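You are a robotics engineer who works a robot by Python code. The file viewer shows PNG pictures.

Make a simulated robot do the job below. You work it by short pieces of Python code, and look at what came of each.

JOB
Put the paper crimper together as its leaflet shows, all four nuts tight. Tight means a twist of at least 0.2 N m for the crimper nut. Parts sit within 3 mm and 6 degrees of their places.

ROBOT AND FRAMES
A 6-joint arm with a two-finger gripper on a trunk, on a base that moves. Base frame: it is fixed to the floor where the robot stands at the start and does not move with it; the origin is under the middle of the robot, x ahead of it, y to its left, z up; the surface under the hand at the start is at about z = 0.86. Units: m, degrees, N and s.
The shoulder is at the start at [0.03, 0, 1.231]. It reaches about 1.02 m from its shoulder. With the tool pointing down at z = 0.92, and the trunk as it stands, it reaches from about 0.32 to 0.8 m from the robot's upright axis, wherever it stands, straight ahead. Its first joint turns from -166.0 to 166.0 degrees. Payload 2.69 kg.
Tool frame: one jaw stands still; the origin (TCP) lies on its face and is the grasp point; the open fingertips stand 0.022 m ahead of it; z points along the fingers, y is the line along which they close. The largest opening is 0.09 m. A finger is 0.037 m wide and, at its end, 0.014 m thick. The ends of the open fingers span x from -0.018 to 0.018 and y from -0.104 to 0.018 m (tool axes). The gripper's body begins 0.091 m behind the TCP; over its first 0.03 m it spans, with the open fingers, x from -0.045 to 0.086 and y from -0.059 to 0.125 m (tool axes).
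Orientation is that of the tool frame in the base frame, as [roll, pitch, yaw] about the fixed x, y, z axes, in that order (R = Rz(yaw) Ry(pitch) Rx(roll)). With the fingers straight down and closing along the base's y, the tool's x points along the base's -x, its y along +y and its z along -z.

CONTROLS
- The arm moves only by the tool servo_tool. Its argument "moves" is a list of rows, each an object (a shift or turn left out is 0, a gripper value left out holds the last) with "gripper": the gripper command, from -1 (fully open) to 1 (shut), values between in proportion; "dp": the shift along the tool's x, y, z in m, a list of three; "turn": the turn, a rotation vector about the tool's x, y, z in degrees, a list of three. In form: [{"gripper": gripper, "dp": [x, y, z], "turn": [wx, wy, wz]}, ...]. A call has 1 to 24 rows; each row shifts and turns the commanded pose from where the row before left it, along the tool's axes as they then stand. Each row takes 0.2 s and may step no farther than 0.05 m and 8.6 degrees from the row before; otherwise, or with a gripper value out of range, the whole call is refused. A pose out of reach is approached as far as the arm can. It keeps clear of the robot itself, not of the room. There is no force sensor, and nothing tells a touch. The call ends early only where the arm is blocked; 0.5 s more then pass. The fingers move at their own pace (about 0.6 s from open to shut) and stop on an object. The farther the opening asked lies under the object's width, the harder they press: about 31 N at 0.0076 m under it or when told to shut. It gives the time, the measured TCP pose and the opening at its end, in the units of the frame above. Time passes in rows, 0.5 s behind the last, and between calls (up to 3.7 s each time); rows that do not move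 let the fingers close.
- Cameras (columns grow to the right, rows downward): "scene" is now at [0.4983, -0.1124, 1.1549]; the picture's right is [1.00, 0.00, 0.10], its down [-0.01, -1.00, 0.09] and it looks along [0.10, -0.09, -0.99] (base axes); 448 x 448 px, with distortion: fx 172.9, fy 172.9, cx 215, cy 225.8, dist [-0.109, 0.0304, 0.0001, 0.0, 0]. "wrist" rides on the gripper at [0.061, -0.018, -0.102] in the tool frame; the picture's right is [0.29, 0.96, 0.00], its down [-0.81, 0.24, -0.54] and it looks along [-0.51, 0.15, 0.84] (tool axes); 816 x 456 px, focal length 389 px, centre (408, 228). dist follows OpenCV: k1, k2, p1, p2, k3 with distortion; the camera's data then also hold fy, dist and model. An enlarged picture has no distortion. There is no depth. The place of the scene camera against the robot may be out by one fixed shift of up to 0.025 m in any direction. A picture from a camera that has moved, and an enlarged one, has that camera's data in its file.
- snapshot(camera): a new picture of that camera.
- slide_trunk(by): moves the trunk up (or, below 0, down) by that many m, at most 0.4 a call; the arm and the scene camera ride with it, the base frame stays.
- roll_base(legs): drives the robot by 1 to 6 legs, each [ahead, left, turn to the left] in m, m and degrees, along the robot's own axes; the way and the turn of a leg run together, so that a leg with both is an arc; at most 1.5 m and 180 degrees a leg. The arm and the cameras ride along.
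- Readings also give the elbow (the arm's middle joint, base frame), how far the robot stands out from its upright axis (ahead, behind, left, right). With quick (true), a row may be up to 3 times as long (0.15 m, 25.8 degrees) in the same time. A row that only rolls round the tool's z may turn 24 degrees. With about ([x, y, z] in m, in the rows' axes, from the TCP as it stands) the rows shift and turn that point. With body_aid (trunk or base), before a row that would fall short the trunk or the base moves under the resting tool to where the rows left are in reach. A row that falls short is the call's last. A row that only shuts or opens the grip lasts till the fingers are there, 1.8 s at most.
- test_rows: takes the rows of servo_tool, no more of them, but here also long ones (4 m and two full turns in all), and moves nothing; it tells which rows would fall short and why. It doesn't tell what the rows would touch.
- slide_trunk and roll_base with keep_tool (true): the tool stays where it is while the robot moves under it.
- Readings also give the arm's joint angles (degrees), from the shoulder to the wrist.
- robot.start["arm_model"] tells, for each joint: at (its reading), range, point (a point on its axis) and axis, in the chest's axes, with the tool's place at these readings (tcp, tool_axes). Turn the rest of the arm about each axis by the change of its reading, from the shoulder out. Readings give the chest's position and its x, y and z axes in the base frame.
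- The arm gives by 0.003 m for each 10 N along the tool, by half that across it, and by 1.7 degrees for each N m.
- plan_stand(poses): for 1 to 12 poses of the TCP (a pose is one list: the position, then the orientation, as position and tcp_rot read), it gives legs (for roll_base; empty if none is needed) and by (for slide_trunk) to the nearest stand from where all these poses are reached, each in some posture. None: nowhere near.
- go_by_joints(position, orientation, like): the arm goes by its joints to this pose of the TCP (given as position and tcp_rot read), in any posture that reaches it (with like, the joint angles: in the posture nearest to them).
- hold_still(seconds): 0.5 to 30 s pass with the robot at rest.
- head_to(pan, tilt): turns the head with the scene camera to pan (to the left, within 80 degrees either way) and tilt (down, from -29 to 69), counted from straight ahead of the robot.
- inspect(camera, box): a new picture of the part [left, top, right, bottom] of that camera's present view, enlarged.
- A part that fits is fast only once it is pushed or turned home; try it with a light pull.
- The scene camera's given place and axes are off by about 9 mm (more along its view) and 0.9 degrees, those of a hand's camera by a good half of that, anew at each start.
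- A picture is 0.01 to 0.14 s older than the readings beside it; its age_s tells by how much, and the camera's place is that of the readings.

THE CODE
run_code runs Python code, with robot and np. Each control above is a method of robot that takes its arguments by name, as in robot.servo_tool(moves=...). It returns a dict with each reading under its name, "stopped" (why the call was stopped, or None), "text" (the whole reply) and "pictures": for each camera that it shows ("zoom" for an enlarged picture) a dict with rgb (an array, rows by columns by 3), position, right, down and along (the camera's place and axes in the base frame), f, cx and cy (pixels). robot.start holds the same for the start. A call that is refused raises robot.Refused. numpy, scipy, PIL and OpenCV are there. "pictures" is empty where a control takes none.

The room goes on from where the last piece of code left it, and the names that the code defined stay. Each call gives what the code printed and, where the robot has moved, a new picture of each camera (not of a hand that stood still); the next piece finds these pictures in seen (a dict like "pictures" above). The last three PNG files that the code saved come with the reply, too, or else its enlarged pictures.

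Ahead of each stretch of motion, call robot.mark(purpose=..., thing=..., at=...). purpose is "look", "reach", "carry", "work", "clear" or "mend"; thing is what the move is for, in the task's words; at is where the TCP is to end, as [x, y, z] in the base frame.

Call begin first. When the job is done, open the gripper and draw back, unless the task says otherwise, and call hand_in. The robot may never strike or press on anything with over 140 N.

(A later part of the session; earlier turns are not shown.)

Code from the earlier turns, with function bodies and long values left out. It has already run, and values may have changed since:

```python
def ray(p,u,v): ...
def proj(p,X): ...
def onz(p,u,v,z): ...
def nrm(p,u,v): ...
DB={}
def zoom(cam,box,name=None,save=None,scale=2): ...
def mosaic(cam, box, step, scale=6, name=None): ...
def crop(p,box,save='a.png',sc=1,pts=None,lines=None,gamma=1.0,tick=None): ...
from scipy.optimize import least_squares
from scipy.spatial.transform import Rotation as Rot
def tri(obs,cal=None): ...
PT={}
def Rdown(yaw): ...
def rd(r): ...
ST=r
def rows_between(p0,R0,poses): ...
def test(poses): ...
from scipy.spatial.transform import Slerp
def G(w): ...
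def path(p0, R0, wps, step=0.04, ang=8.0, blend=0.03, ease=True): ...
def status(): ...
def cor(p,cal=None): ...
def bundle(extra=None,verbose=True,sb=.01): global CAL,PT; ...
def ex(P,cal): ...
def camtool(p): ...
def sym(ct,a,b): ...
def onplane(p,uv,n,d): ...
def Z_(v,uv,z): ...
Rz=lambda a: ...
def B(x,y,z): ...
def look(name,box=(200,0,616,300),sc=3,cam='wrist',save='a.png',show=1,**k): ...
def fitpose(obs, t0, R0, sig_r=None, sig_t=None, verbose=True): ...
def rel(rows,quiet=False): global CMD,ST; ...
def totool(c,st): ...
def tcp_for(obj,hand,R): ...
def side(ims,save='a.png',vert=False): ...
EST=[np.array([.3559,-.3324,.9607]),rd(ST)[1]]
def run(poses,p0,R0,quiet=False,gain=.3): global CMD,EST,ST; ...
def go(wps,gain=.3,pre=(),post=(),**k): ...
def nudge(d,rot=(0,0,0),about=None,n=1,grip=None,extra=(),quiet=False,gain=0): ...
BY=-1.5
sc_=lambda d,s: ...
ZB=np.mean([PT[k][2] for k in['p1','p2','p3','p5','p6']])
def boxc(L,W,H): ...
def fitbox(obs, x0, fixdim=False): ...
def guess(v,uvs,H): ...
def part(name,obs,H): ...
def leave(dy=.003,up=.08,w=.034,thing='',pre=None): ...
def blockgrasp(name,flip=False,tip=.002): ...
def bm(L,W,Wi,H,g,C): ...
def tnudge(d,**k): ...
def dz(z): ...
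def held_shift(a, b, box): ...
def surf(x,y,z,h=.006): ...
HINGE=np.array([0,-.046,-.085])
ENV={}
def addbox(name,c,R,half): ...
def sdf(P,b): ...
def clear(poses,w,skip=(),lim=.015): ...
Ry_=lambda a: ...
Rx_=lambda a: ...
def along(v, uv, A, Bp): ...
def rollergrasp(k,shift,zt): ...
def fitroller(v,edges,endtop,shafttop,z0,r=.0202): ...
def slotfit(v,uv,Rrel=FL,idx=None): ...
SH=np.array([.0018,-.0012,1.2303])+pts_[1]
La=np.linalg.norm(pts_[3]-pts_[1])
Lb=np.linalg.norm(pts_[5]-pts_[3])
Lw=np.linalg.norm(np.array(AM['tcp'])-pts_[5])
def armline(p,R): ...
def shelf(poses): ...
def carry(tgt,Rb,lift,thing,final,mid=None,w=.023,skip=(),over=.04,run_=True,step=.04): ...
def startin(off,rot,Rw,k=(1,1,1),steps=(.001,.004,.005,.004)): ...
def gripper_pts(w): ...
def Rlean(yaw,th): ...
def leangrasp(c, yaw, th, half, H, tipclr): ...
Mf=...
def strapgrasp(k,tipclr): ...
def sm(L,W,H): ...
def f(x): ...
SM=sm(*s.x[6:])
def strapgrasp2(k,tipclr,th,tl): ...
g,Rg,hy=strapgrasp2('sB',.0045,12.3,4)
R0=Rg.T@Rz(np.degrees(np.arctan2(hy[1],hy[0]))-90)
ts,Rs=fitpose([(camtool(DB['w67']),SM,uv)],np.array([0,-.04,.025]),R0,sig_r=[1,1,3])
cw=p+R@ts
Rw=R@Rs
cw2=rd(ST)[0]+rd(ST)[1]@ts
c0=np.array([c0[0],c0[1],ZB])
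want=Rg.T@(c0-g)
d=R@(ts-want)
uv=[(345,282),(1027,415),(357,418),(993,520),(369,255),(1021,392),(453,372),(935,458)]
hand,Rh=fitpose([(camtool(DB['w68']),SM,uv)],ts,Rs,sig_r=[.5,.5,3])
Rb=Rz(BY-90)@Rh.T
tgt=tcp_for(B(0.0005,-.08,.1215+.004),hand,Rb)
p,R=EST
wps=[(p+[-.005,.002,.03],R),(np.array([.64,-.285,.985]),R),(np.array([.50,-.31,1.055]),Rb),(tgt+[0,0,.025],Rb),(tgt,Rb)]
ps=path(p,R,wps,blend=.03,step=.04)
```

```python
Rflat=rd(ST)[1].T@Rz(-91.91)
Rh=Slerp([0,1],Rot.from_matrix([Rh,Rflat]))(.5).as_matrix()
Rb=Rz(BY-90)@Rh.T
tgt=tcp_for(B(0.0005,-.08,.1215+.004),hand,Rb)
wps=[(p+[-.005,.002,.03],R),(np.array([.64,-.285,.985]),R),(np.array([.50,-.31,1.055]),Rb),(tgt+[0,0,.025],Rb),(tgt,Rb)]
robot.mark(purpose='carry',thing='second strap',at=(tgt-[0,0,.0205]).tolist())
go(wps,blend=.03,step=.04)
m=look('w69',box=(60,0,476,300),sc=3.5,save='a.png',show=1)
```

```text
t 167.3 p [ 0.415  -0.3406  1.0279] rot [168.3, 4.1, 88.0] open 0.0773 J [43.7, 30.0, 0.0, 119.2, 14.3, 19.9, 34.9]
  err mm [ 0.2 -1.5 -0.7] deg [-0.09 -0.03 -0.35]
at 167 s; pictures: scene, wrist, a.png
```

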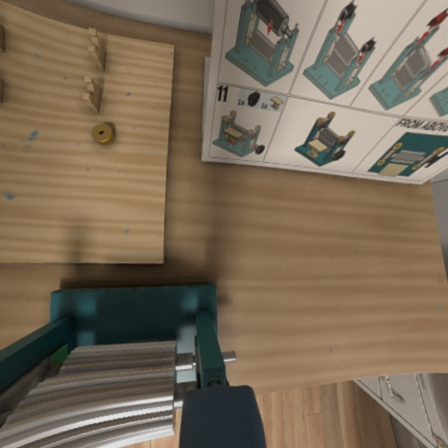

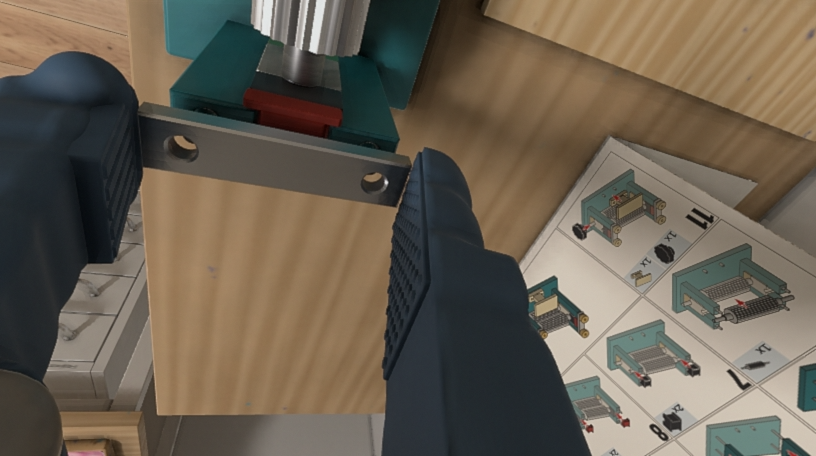

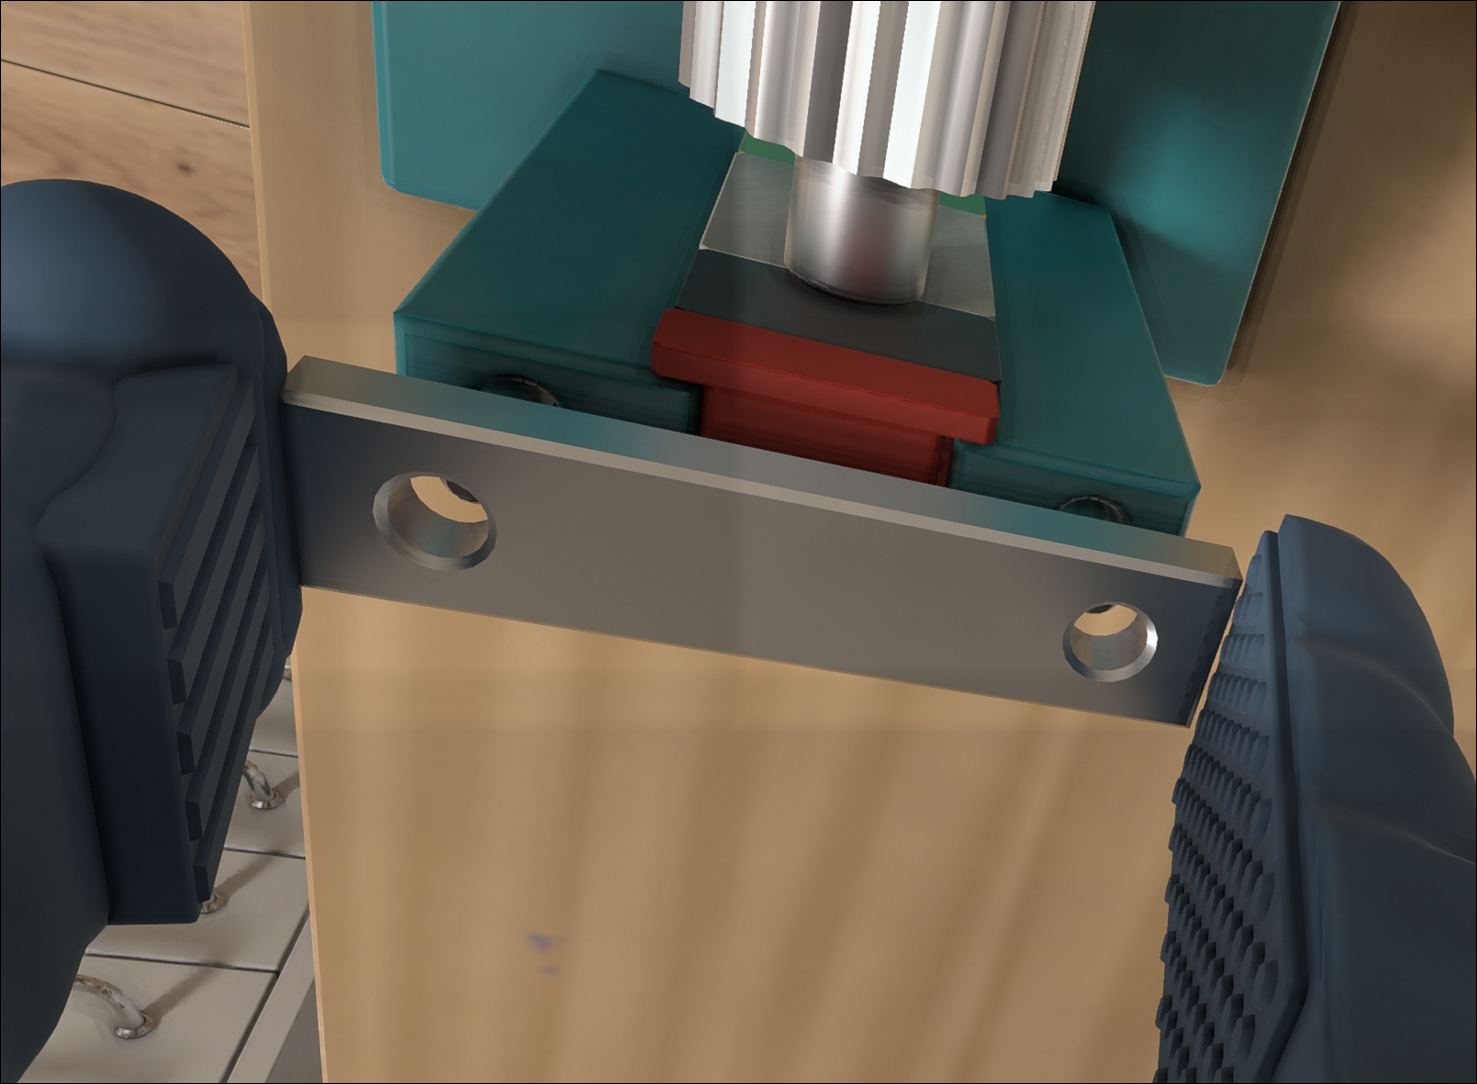

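```python
print(ENV['frameR'],Mf)
ct=camtool(DB['w69'])
uv=[(283,394),(1242,579),(301,585),(1189,725),(304,356),(1232,547),(434,521),(1110,641)]
hand2,Rh2=fitpose([(ct,SM,uv)],hand,Rh,sig_r=[.5,.5,3])
hf=ENV['frameR'][2];hw=max(hf[0],hf[1]);ht=min(hf[0],hf[1]);print(hw,ht)
FM=np.array([[-ht,-hw,-.0165],[-ht,hw,-.0165],[-ht,-hw,-.1215],[-ht,hw,-.1215]])
tf,Rf=fitpose([(ct,FM,[(396,314),(1200,487),(598,69),(1110,207)])],hand+[0,0,.004],Rh,sig_r=[.5,.5,3])
print('offset',Rf.T@(tf-hand2)*1e3,np.degrees(Rot.from_matrix(Rh2.T@Rf).as_rotvec()))
a=np.linspace(0,2*np.pi,40)
def circ(c,r): return np.array(c)+np.c_[r*np.cos(a),r*np.sin(a),0*a]
L=[]
for sy in(-.029,.029):
    L+=[proj(ct,circ([0,sy,0],.002)@Rf.T+tf),proj(ct,circ([0,sy,-.0165],.004)@Rf.T+tf)]
side([crop('w69',[350,350,600,590],None,3,lines=L),crop('w69',[990,470,1240,710],None,3,lines=L)])
```

```text
(array([ 0.3792, -0.3401,  0.9285]), array([[ 0.9997,  0.0262,  0.    ],
       [-0.0262,  0.9997, -0.    ],
       [-0.    ,  0.    ,  1.    ]]), array([0.04  , 0.008 , 0.0525])) [[-0.0398 -0.0078 -0.0007]
 [-0.0398  0.0078 -0.0007]
 [ 0.0397 -0.0077 -0.0003]
 [ 0.0397  0.0077 -0.0003]
 [-0.029   0.      0.    ]
 [ 0.029   0.      0.    ]
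 [-0.0125  0.0077 -0.0003]
 [ 0.0125 -0.0077 -0.0003]]
fit t [  0.32 -39.8   19.08] rot [-0.07  0.59 -0.01] res [-4. -4.  0.  0. -1.  0.  0.  1.  3.  1. -1. -1.  3.  2. -0. -0. -0.  2. -0.]
0.04 0.008
fit t [ -2.11 -39.44  22.35] rot [-0.04 -0.01 -0.35] res [-1.  1.  1. -1.  2. -1. -2.  1. -0. -0. -0.]
offset [ 2.6459  0.9906 -2.9571] [-0.0498 -0.6582  0.2094]
at 167 s; pictures: a.png
```

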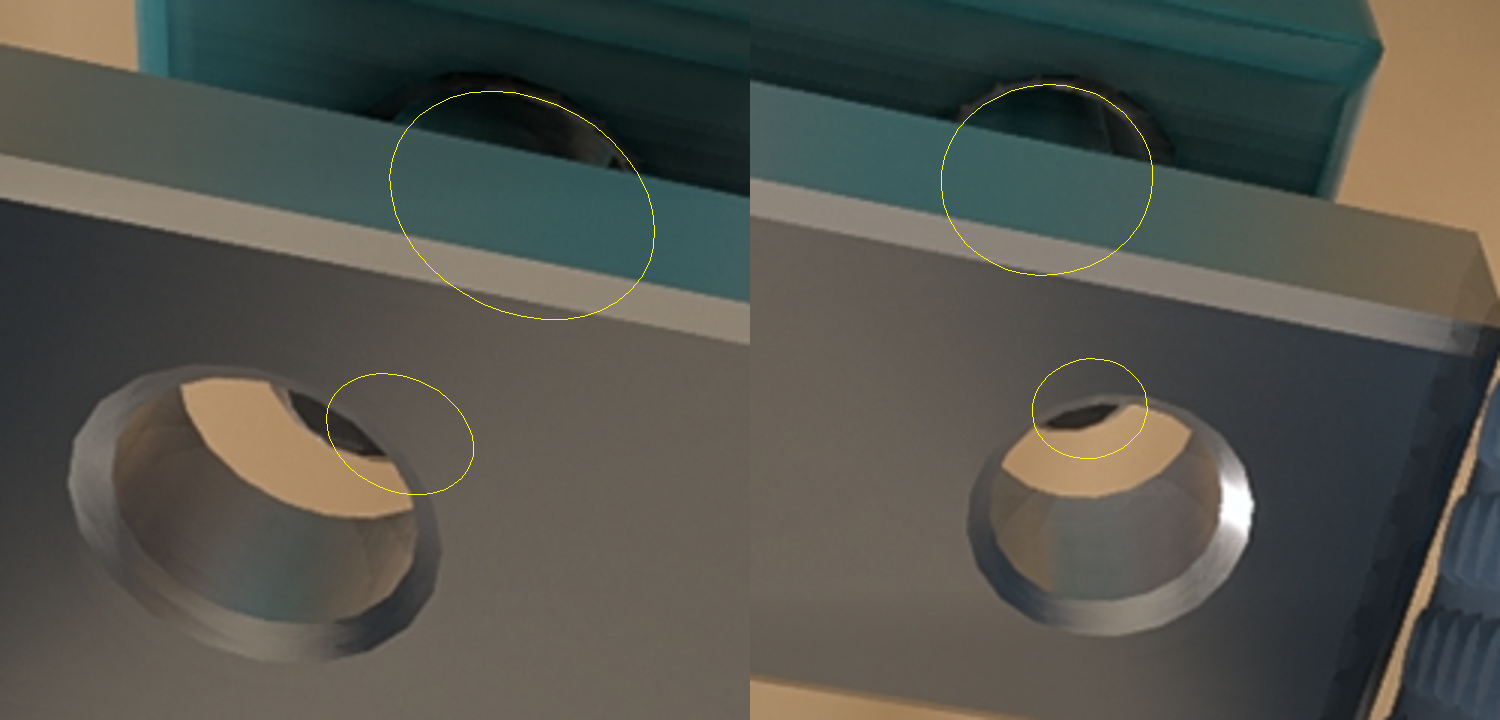

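```python
def circfit(ct,pts,circs,t0,R0,sig_r=(.5,.5,3),rs=None):
    # pts: list of (model,uv); circs: list of (centre, r0, sigma_r, [uv on the circle])
    def res(x):
        R=Rot.from_rotvec(x[3:6]).as_matrix()@R0;t=x[:3];r=[]
        for M,uv,s in pts: r+=list((proj(ct,R@np.array(M)+t)[0]-uv)/s)
        for j,(c,r0,sr,E) in enumerate(circs):
            cc=R@np.array(c)+t;n=R[:,2]
            for uv in E: r.append((np.linalg.norm(onplane(ct,uv,n,n@cc)-cc)-r0-x[6+j])/.00012)
            r.append(x[6+j]/sr)
        return np.r_[r,x[3:6]/np.radians(sig_r)]
    s=least_squares(res,np.r_[t0,0,0,0,np.zeros(len(circs))],x_scale=.001,loss='soft_l1',f_scale=2)
    print('t',np.round(s.x[:3]*1e3,2),'rot',np.round(np.degrees(s.x[3:6]),2),'dr',np.round(s.x[6:]*1e3,2),'res',np.round(s.fun,1))
    return s.x[:3],Rot.from_rotvec(s.x[3:6]).as_matrix()@R0
cl=lambda L:[(350+x/3,350+y/3) for x,y in L];cr=lambda L:[(990+(x-750)/3,470+y/3) for x,y in L]
pts=[((-.0078,-.0398,-.0172),(396,314),4),((-.0078,.0398,-.0172),(1200,487),4),((-.0078,-.0398,-.1215),(598,69),4),((-.0078,.0398,-.1215),(1110,207),4)]
circs=[((0,-.029,0),.002,.0001,cl([(290,392),(330,432),(372,455)])),((0,.029,0),.002,.0001,cr([(1045,429),(1085,424),(1115,405)])),
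 ((0,-.029,-.0165),.0045,.0002,cl([(370,115),(440,76),(490,72),(585,105),(645,170)])),((0,.029,-.0165),.0045,.0002,cr([(950,120),(1000,84),(1050,76),(1125,95),(1172,160)]))]
tf,Rf=circfit(ct,pts,circs,tf,Rh)
circs=[((0,-.029,.008),.0045,.0002,cl([(68,480),(100,405),(215,364),(438,560),(400,628),(305,661),(150,600)])),((0,.029,.008),.0045,.0002,cr([(968,520),(1000,450),(1130,395),(1256,505),(1210,595),(1110,636),(1010,600)])),
 ((0,-.029,.001),.0035,.0002,cl([(180,385),(245,477),(320,512),(410,510)])),((0,.029,.001),.0035,.0002,cr([(1003,467),(1075,496),(1140,484),(1192,430)]))]
hand3,Rh3=circfit(ct,[(SM[i],uv[i],3) for i in range(6)],circs,hand,Rh)
off=Rf.T@(tf-hand3);rot=np.degrees(Rot.from_matrix(Rh3.T@Rf).as_rotvec());print('offset',off*1e3,rot)
```

```text
t [ -1.43 -39.72  21.54] rot [-0.55 -0.41 -0.13] dr [-0.11 -0.59 -0.3  -0.09] res [ 0.  -1.8 -0.5 -0.5  2.1  0.4  0.2  1.4  4.4 -1.7 -3.1 -1.1  1.6 -5.7 -2.8 -5.9  2.1 -1.5 -1.8 -0.7  1.3 -1.5 -0.8 -1.2 -1.4  1.   3.5 -0.5 -1.1
 -0.8 -0. ]
t [  0.38 -39.75  18.94] rot [0.01 0.   0.11] dr [0.01 0.06 0.21 0.16] res [-1.4 -2.5  0.2  0.2 -0.9 -0.4  0.1  0.7  1.1 -0.3 -0.2  0.   1.1  0.4  0.3 -0.4 -0.4  0.3 -1.6  0.1  0.5 -0.8 -0.   0.9 -0.2  0.5 -0.6  0.3  0.5
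 -0.3 -0.1  0.5  1.   1.  -0.1 -0.1 -0.3  0.8  0.   0.   0. ]
offset [ 1.9747  0.5284 -2.4308] [ 0.549  -0.4513  0.1922]
at 167 s; pictures: none, as the robot has not moved
```

```python
Rw=EST[1]@Rf
nudge(Rw@[.0017,.0002,-.0005],extra=[dz(-.0035)])
m=look('w70',box=(110,60,446,260),sc=4.5,save='a.png',show=1)
```

```text
t 168.7 p [ 0.4146 -0.3405  1.024 ] rot [168.3, 4.1, 88.0] open 0.0773 J [43.9, 30.5, 0.0, 119.1, 14.7, 19.5, 34.3]
  err mm [-0.4  0.8 -0.4] deg [-0.06 -0.02 -0.24]
at 169 s; pictures: scene, wrist, a.png
```

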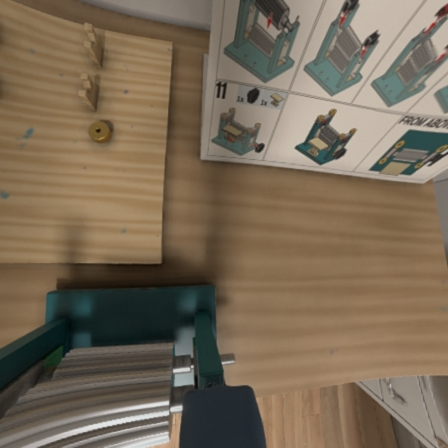

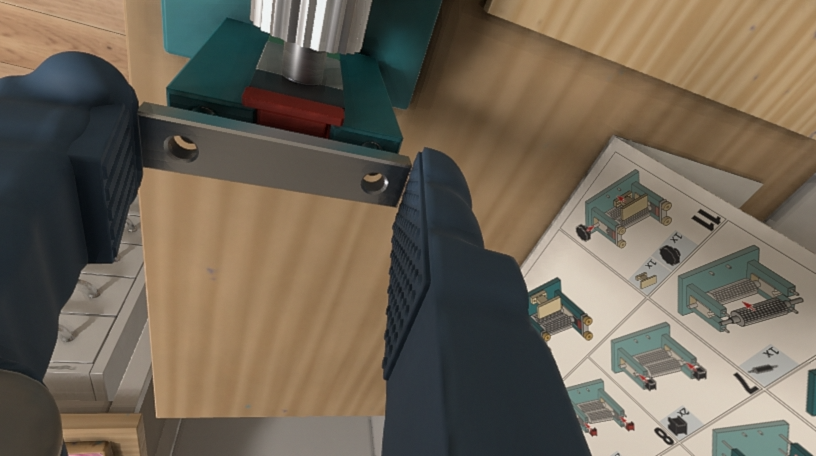

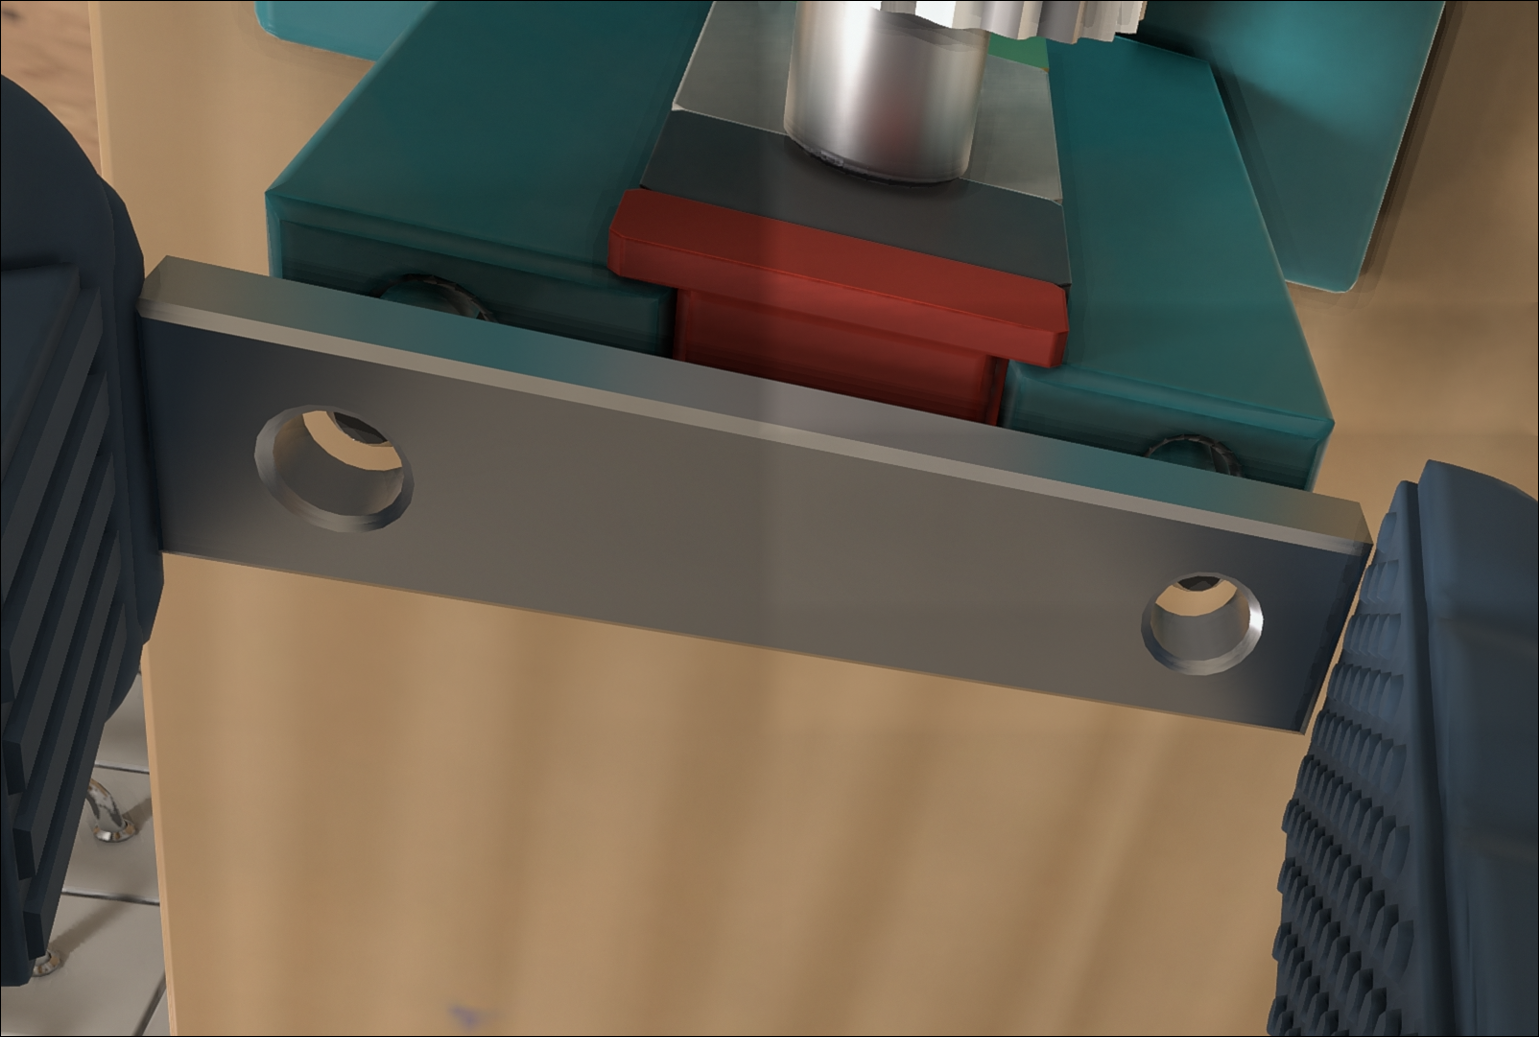

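```python
nudge([0,0,-.003],extra=[dz(-.005),dz(-.005),dz(-.0022)])
m=look('w71',box=(110,0,446,260),sc=4,save='a.png',show=1)
```

```text
t 169.8 p [ 0.4146 -0.3417  1.0086] rot [168.4, 3.9, 88.0] open 0.0773 J [43.9, 32.1, 0.0, 119.2, 16.0, 17.8, 33.0]
  err mm [-0.4 -0.4 -0.6] deg [ 0.14  0.07 -0.25]
at 170 s; pictures: scene, wrist, a.png
```

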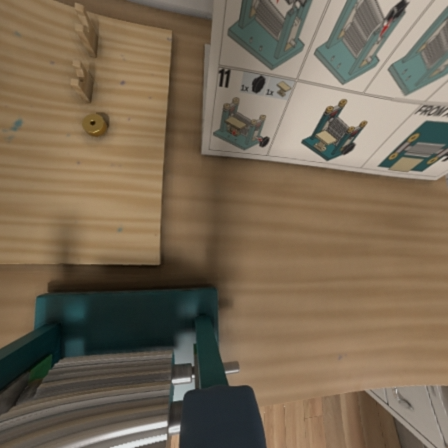

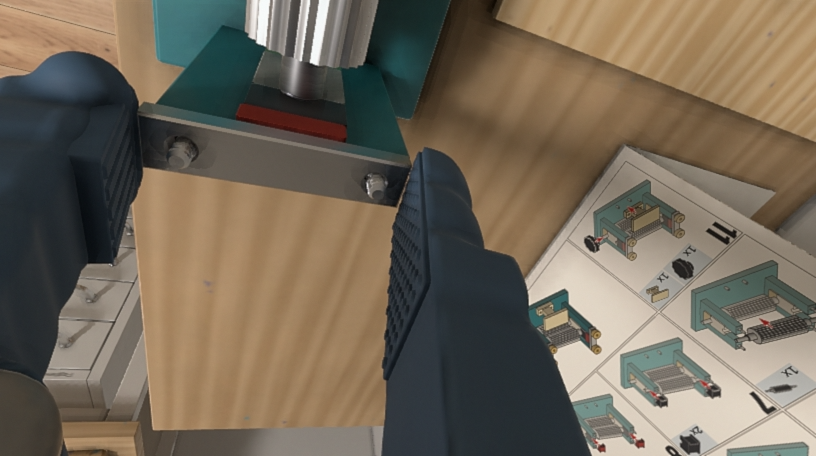

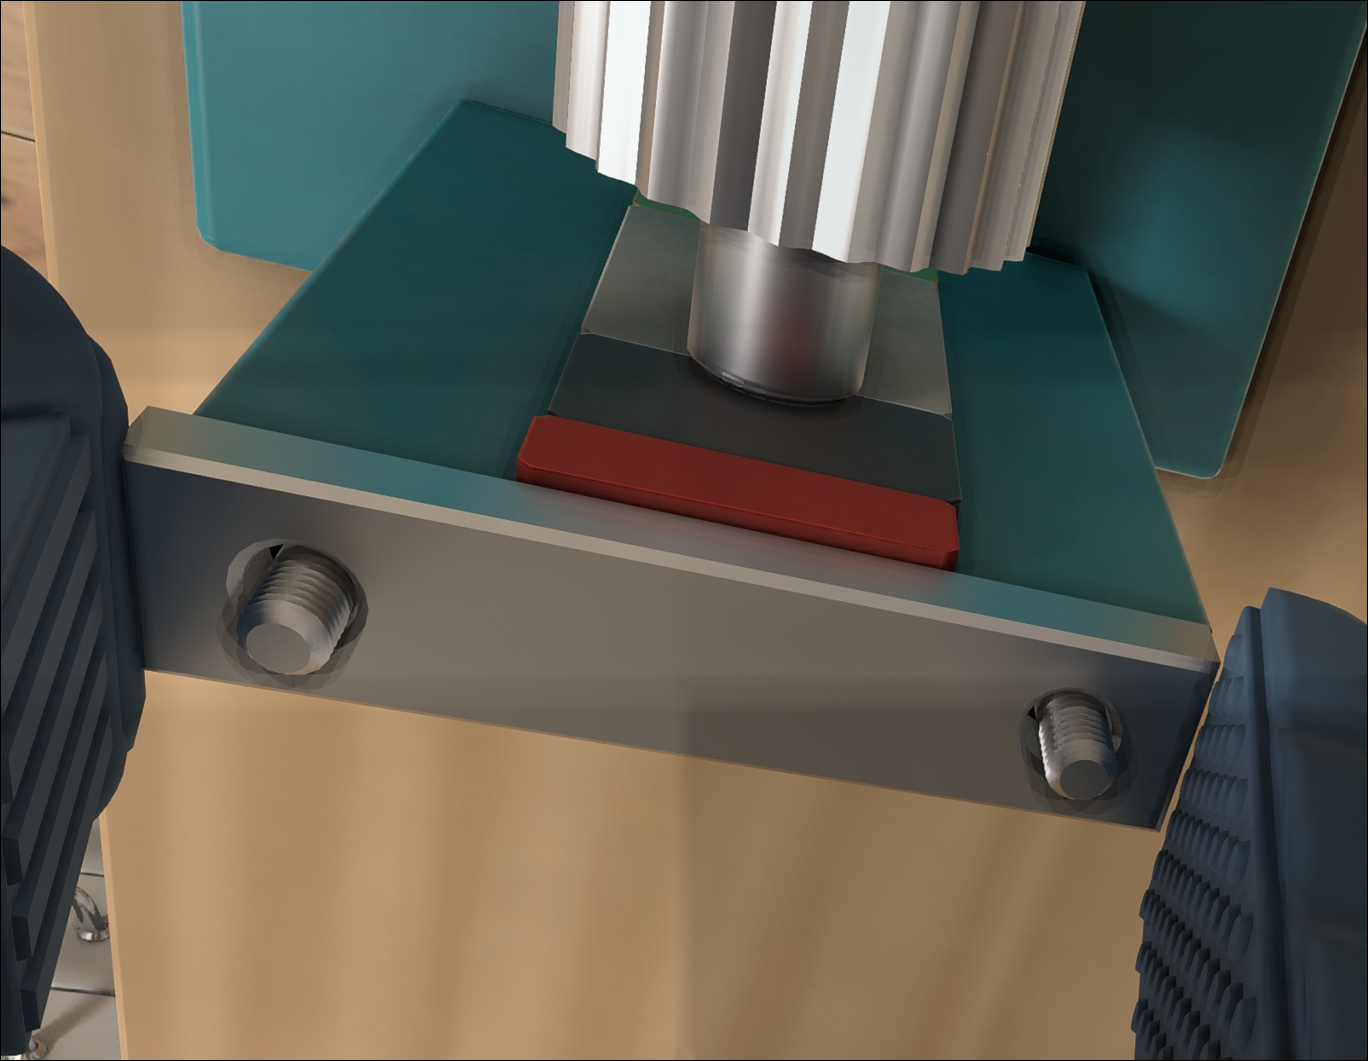

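```python
print(ST['text'])
print(Lw,La,Lb,SH,HINGE)
m=look('s71',box=(200,0,448,190),sc=6,cam='scene',save='a.png',show=1)
m=look('w71l',box=(510,140,816,456),sc=4,save='b.png',show=1)
for k,v in ENV.items():
    if k in('sign','knob','feedtable','n4','n3','bench','board','plate'): print(k,np.round(v[0],4),np.round(Rot.from_matrix(v[1]).as_euler('xyz',degrees=True),1),v[2])
```

```text
t: 169.8
position: [0.4146, -0.3417, 1.0086]
tcp_rot: [168.4, 3.9, 88.0]
opening: 0.0773
joint angles: [43.9, 32.1, 0.0, 119.2, 16.0, 17.8, 33.0]
elbow: [0.2107, -0.174, 1.5544]
joints allow a turn about the tool's z of: [140.0, -200.0]
trunk travel left (down, up): [-0.3, 0.24]
robot x, y, heading: [-0.0026, -0.0008, -0.1]
stands out: [0.53, 0.27, 0.27, 0.389]
chest position: [0.0037, -0.0017, 1.2304]
chest axes: [[1.0, 0.0, -0.0024], [0.0, 1.0, 0.0018], [0.0024, -0.0018, 1.0]]
head pan, tilt: [-4.9, 5.0]
0.2380022899049503 0.40749667483305924 0.37646038304182816 [0.0286 0.0001 1.231 ] [ 0.    -0.046 -0.085]
sign [0.838 0.1   0.93 ] [ 0.  0. -3.] [0.003 0.046 0.07 ]
board [ 0.66   -0.07    0.8206] [ 0.  0. -3.] [0.17 0.23 0.05]
bench [0.6   0.    0.814] [ 0.  0. -3.] [0.29 1.   0.05]
n3 [ 0.7216 -0.009   0.8766] [0. 0. 0.] [0.012 0.012 0.006]
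n4 [0.8168 0.0713 0.8766] [0. 0. 0.] [0.012 0.012 0.006]
feedtable [0.5704 0.0962 0.8981] [ 0.   0.  61.3] [0.0445 0.0245 0.0275]
knob [0.755  0.072  0.8866] [0. 0. 0.] [0.028 0.028 0.016]
plate [ 0.3813 -0.2601  0.87  ] [ 0.   0.  -1.5] [0.07  0.1   0.006]
at 170 s; pictures: a.png, b.png
```

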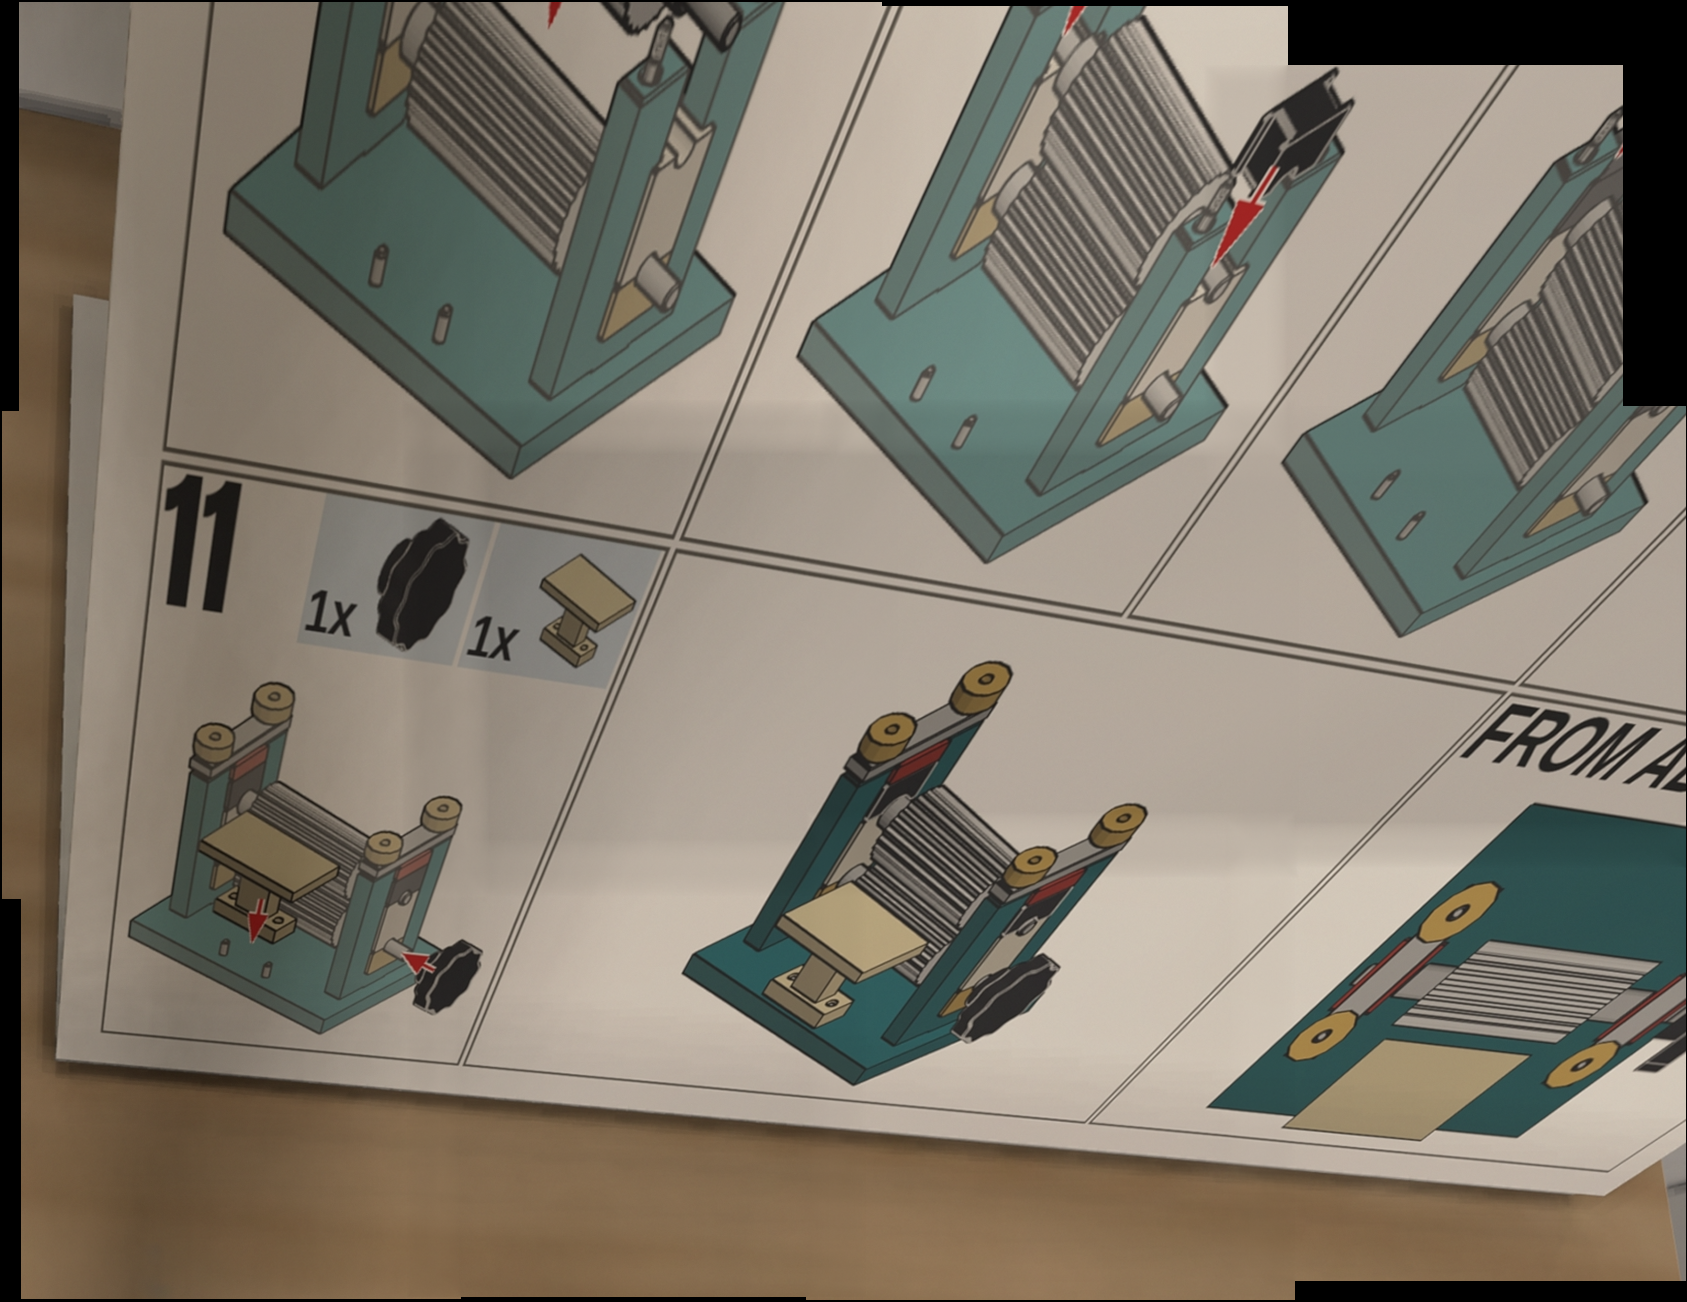

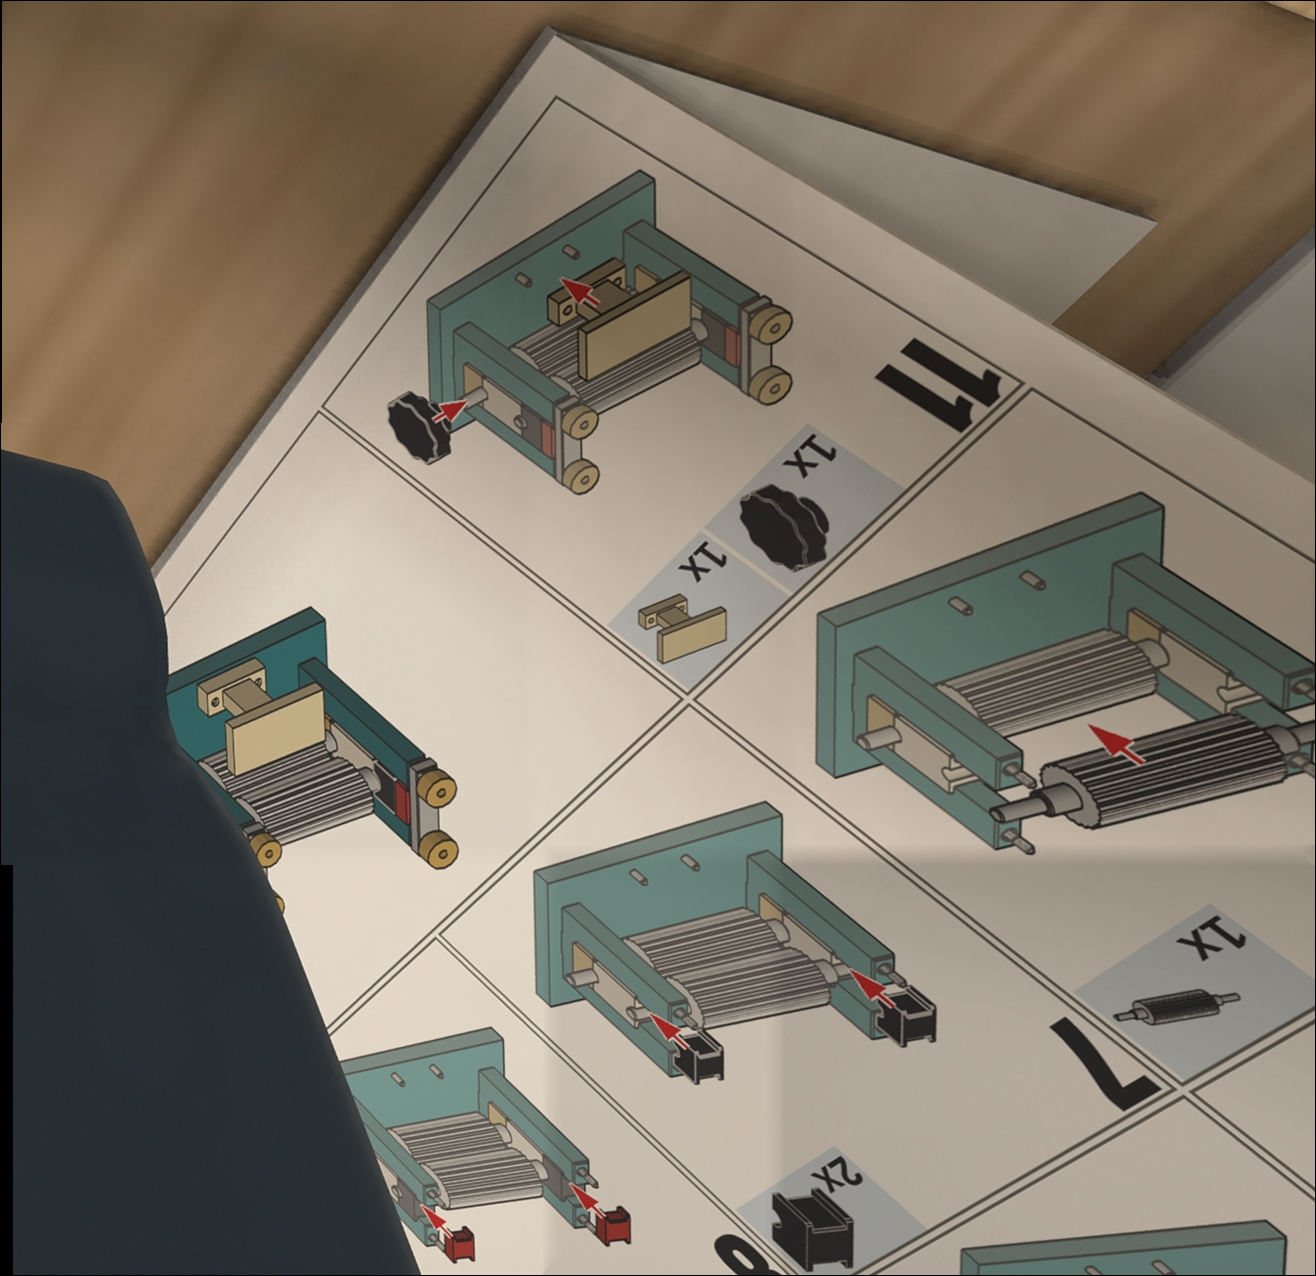

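```python
ct=camtool(DB['w71'])
pts=[((-.0089,-.0399,.0071),(122,452),2),((-.0089,.0399,.0071),(1219,661),2),((.0089,-.0399,.0071),(146,667),2),((.0089,.0399,.0071),(1158,828),2)]
hand4,Rh4=circfit(ct,pts,[],hand3,Rh3,sig_r=(.3,.3,.5))
for sy,uv_ in((-.029,(277,649)),(.029,(1081,779))):
    n=Rh4[:,0];P=onplane(ct,uv_,n,n@hand4);print('tip in strap axes',Rh4.T@(P-hand4)*1e3)
_gp0=gripper_pts
def gripper_pts(w):
    g=_gp0(w);th=np.arcsin(np.clip((.046-w)/.097,-1,1))
    g['moving']=np.r_[g['moving'],surf((-.0185,.0185),(-.014,0),(.08,.097),.002)@Rot.from_euler('x',-th).as_matrix().T+HINGE]
    return g
addbox('strapR',B(0,-.08,.109),Rz(BY),(.04,.009,.004))
print(ENV['R1cradle'],ENV['R2cradle'])
c2=np.array([.6512,-.2199,ZB])
for yaw in(-20,0,20,40):
    g,Rg=leangrasp(c2,yaw,12,.012,.012,.001)
    print(yaw,g,clear([(g+Rz(yaw)@[0,.003,.004],Rg)],.034,skip=('bench',),lim=.03),shelf([(g,Rg)]))
```

```text
t [ -0.06 -39.86  19.72] rot [ 0.03  0.19 -0.29] dr [] res [ 0.3 -1.9 -0.6 -0.  -0.   1.8  0.2  0.2  0.1  0.6 -0.6]
tip in strap axes [  0.     -28.8818  15.0718]
tip in strap axes [ 0.     29.3912 14.8546]
(array([ 0.7077, -0.1479,  0.8816]), array([[ 0.0566, -0.9984,  0.    ],
       [ 0.9984,  0.0566,  0.    ],
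       [ 0.    ,  0.    ,  1.    ]]), array([0.06 , 0.022, 0.011])) (array([ 0.7776, -0.1514,  0.8816]), array([[ 0.0653, -0.9979,  0.    ],
       [ 0.9979,  0.0653,  0.    ],
       [ 0.    ,  0.    ,  1.    ]]), array([0.06 , 0.022, 0.011]))
-20 [ 0.6545 -0.2107  0.8932] n2-fixed 1.1@0; n2-moving 2.8@0; R1cradle-fixed 3.2@0; board-moving 3.9@0; board-fixed 5.0@0 shelf 142@0
0 [ 0.6512 -0.2102  0.8932] n2-fixed 3.8@0; board-moving 3.9@0; board-fixed 5.0@0; n2-moving 6.2@0; R1cradle-fixed 12.7@0 shelf 138@0
20 [ 0.6479 -0.2107  0.8932] n2-fixed 1.1@0; n2-moving 2.8@0; board-moving 3.9@0; board-fixed 5.0@0; R1cradle-fixed 18.8@0; R1cradle-moving 25.2@0 shelf 134@0
40 [ 0.6449 -0.2124  0.8932] n2-fixed 0.5@0; n2-moving 1.4@0; board-moving 3.9@0; board-fixed 5.0@0; R1cradle-moving 16.2@0; R1cradle-fixed 24.8@0 shelf 131@0
at 170 s; pictures: none, as the robot has not moved
```

```python
yaw=15
g,Rg=leangrasp(c2,yaw,12,.012,.012,.001);hy=Rz(yaw)[:,1]
p,R=EST
ty=R[:,1]*[1,1,0];ty/=np.linalg.norm(ty)
p1=p-[0,0,.0007]
e=p+ty*.002+[0,0,.03]
pre=[(p1,R),(p1,R,G(.09)),(p+ty*.002+[0,0,.008],R),(e,R)]
app=g+hy*.004+[0,0,.005]
sl=Slerp([0,1],Rot.from_matrix([R,Rg]))
wps=[(np.array([.49,-.305,1.045]),sl(.3).as_matrix(),.036),(np.array([.62,-.23,.96]),sl(.9).as_matrix()),(app+[0,0,.025],Rg),(app,Rg)]
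ps=pre+path(e,R,wps,blend=.03,step=.04)
print(clear(ps[:9],.09,skip=('bench',),lim=.02),'|',clear(ps[9:],.036,skip=('bench',),lim=.02),shelf(ps),len(ps))
print(test(ps))
```

```text
strapR-fixed -0.1@0; frameR-fixed 5.8@0; rodRF-fixed 6.0@0; strapR-moving 11.4@0; frameR-moving 14.0@0; rodRN-moving 16.9@0 | n2-fixed 2.7@9; n2-moving 4.4@9; board-moving 4.6@9; board-fixed 6.0@9; R1cradle-fixed 17.4@9 shelf 116@16 19
every row is in reach
at 170 s; pictures: scene, wrist
```

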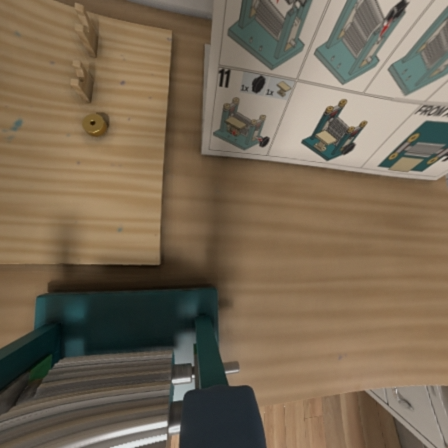

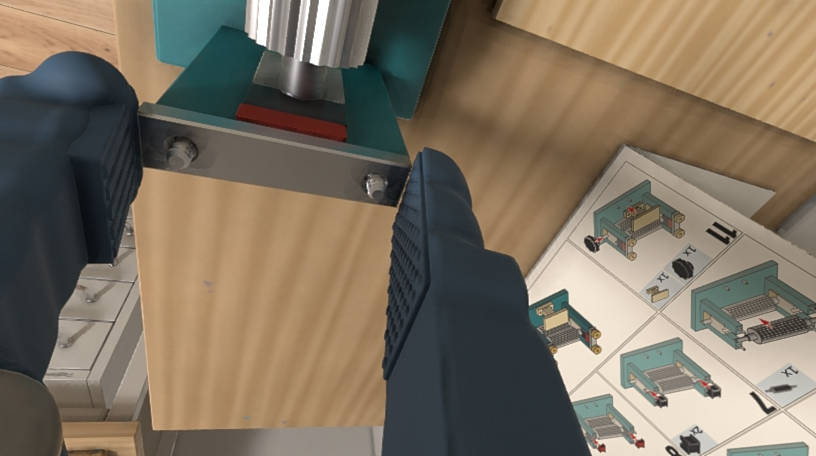

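```python
app=g+hy*.004+[0,0,.013]
wps=[(np.array([.49,-.305,1.045]),sl(.3).as_matrix(),.034),(np.array([.62,-.23,.96]),sl(.9).as_matrix()),(app+[0,0,.015],Rg),(app,Rg)]
robot.mark(purpose='clear',thing='right strap',at=e.tolist())
ok=run(pre,p,R,gain=0,quiet=True)
if ok:
    robot.mark(purpose='reach',thing='first nut',at=g.tolist())
    go(wps,blend=.03,step=.04)
    m=look('w72',box=(270,70,480,260),sc=6,save='a.png',show=1)
```

```text
t 174.7 p [ 0.6457 -0.2054  0.9067] rot [167.8, 0.1, -165.2] open 0.0336 J [22.0, 63.3, 0.0, 71.6, 12.2, 52.8, -45.0]
  err mm [-1.9  1.2  0.5] deg [ 0.22 -0.05 -0.2 ]
at 175 s; pictures: scene, wrist, a.png
```

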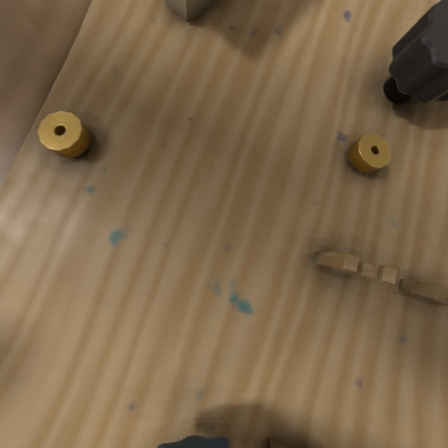

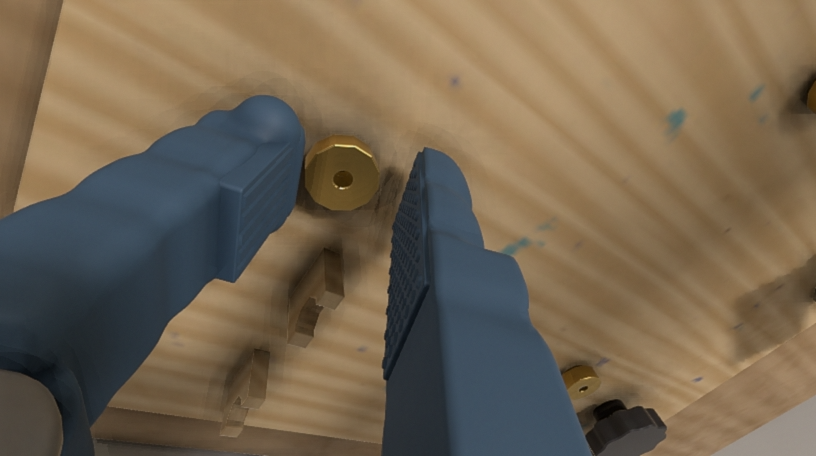

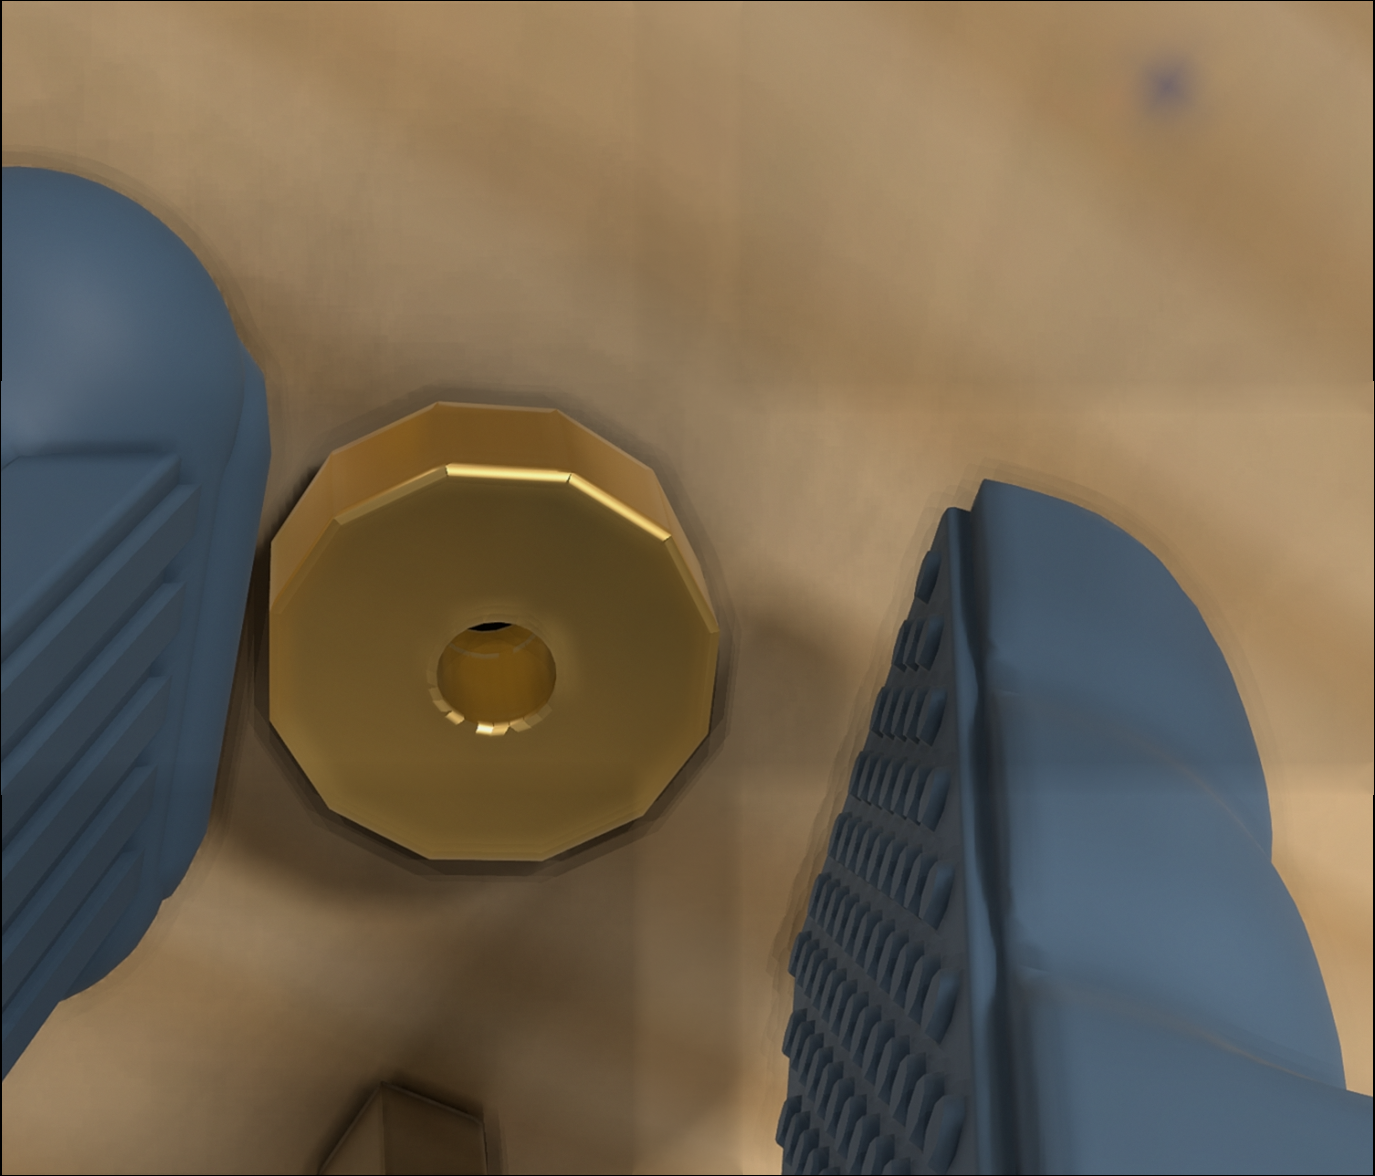

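```python
def nutmodel(Rv,H,ch=.0005):
    a=-np.radians(30)*np.arange(12)
    return np.c_[Rv*np.cos(a),Rv*np.sin(a),np.full(12,H-ch)],np.c_[Rv*np.cos(a),Rv*np.sin(a),np.full(12,ch)]
top={0:(445,465),1:(571,474),2:(670,537),3:(719,632),4:(710,732),5:(643,816),6:(543,860),7:(430,859),8:(329,809),9:(271,721),10:(272,615),11:(334,520)}
bot={0:(437,402),1:(557,409),2:(654,470),11:(332,452),10:(272,544)}
ct=camtool(DB['w72']);p,R=EST
def f(x):
    T,Bm=nutmodel(x[3],x[4]);Rw=Rz(x[2]);c=np.array([x[0],x[1],ZB])
    r=[proj(ct,R.T@(Rw@T[k]+c-p))[0]-v for k,v in top.items()]+[proj(ct,R.T@(Rw@Bm[k]+c-p))[0]-v for k,v in bot.items()]
    return np.concatenate(r)
s=least_squares(f,[.651,-.22,195,.012,.012],x_scale=[.001,.001,1,.001,.001]);print(s.x*[1,1,1,1e3,1e3],np.round(s.fun))
look('s72',box=(300,0,448,200),sc=6,cam='scene',save='b.png');look('w72k',box=(540,340,700,456),sc=6,save='c.png')
```

```text
[  0.6553  -0.2198 218.9898  13.2932  10.2377] [ 0.  2. -0. -0.  1. -2.  1. -1. -2.  1.  1. -0.  0.  1.  0.  1.  2.  1. -0. -0. -2. -1. -0. -1.  1.  1. -0.  1. -2. -0.  1.  0.  0. -1.]
at 175 s; pictures: b.png, c.png
```

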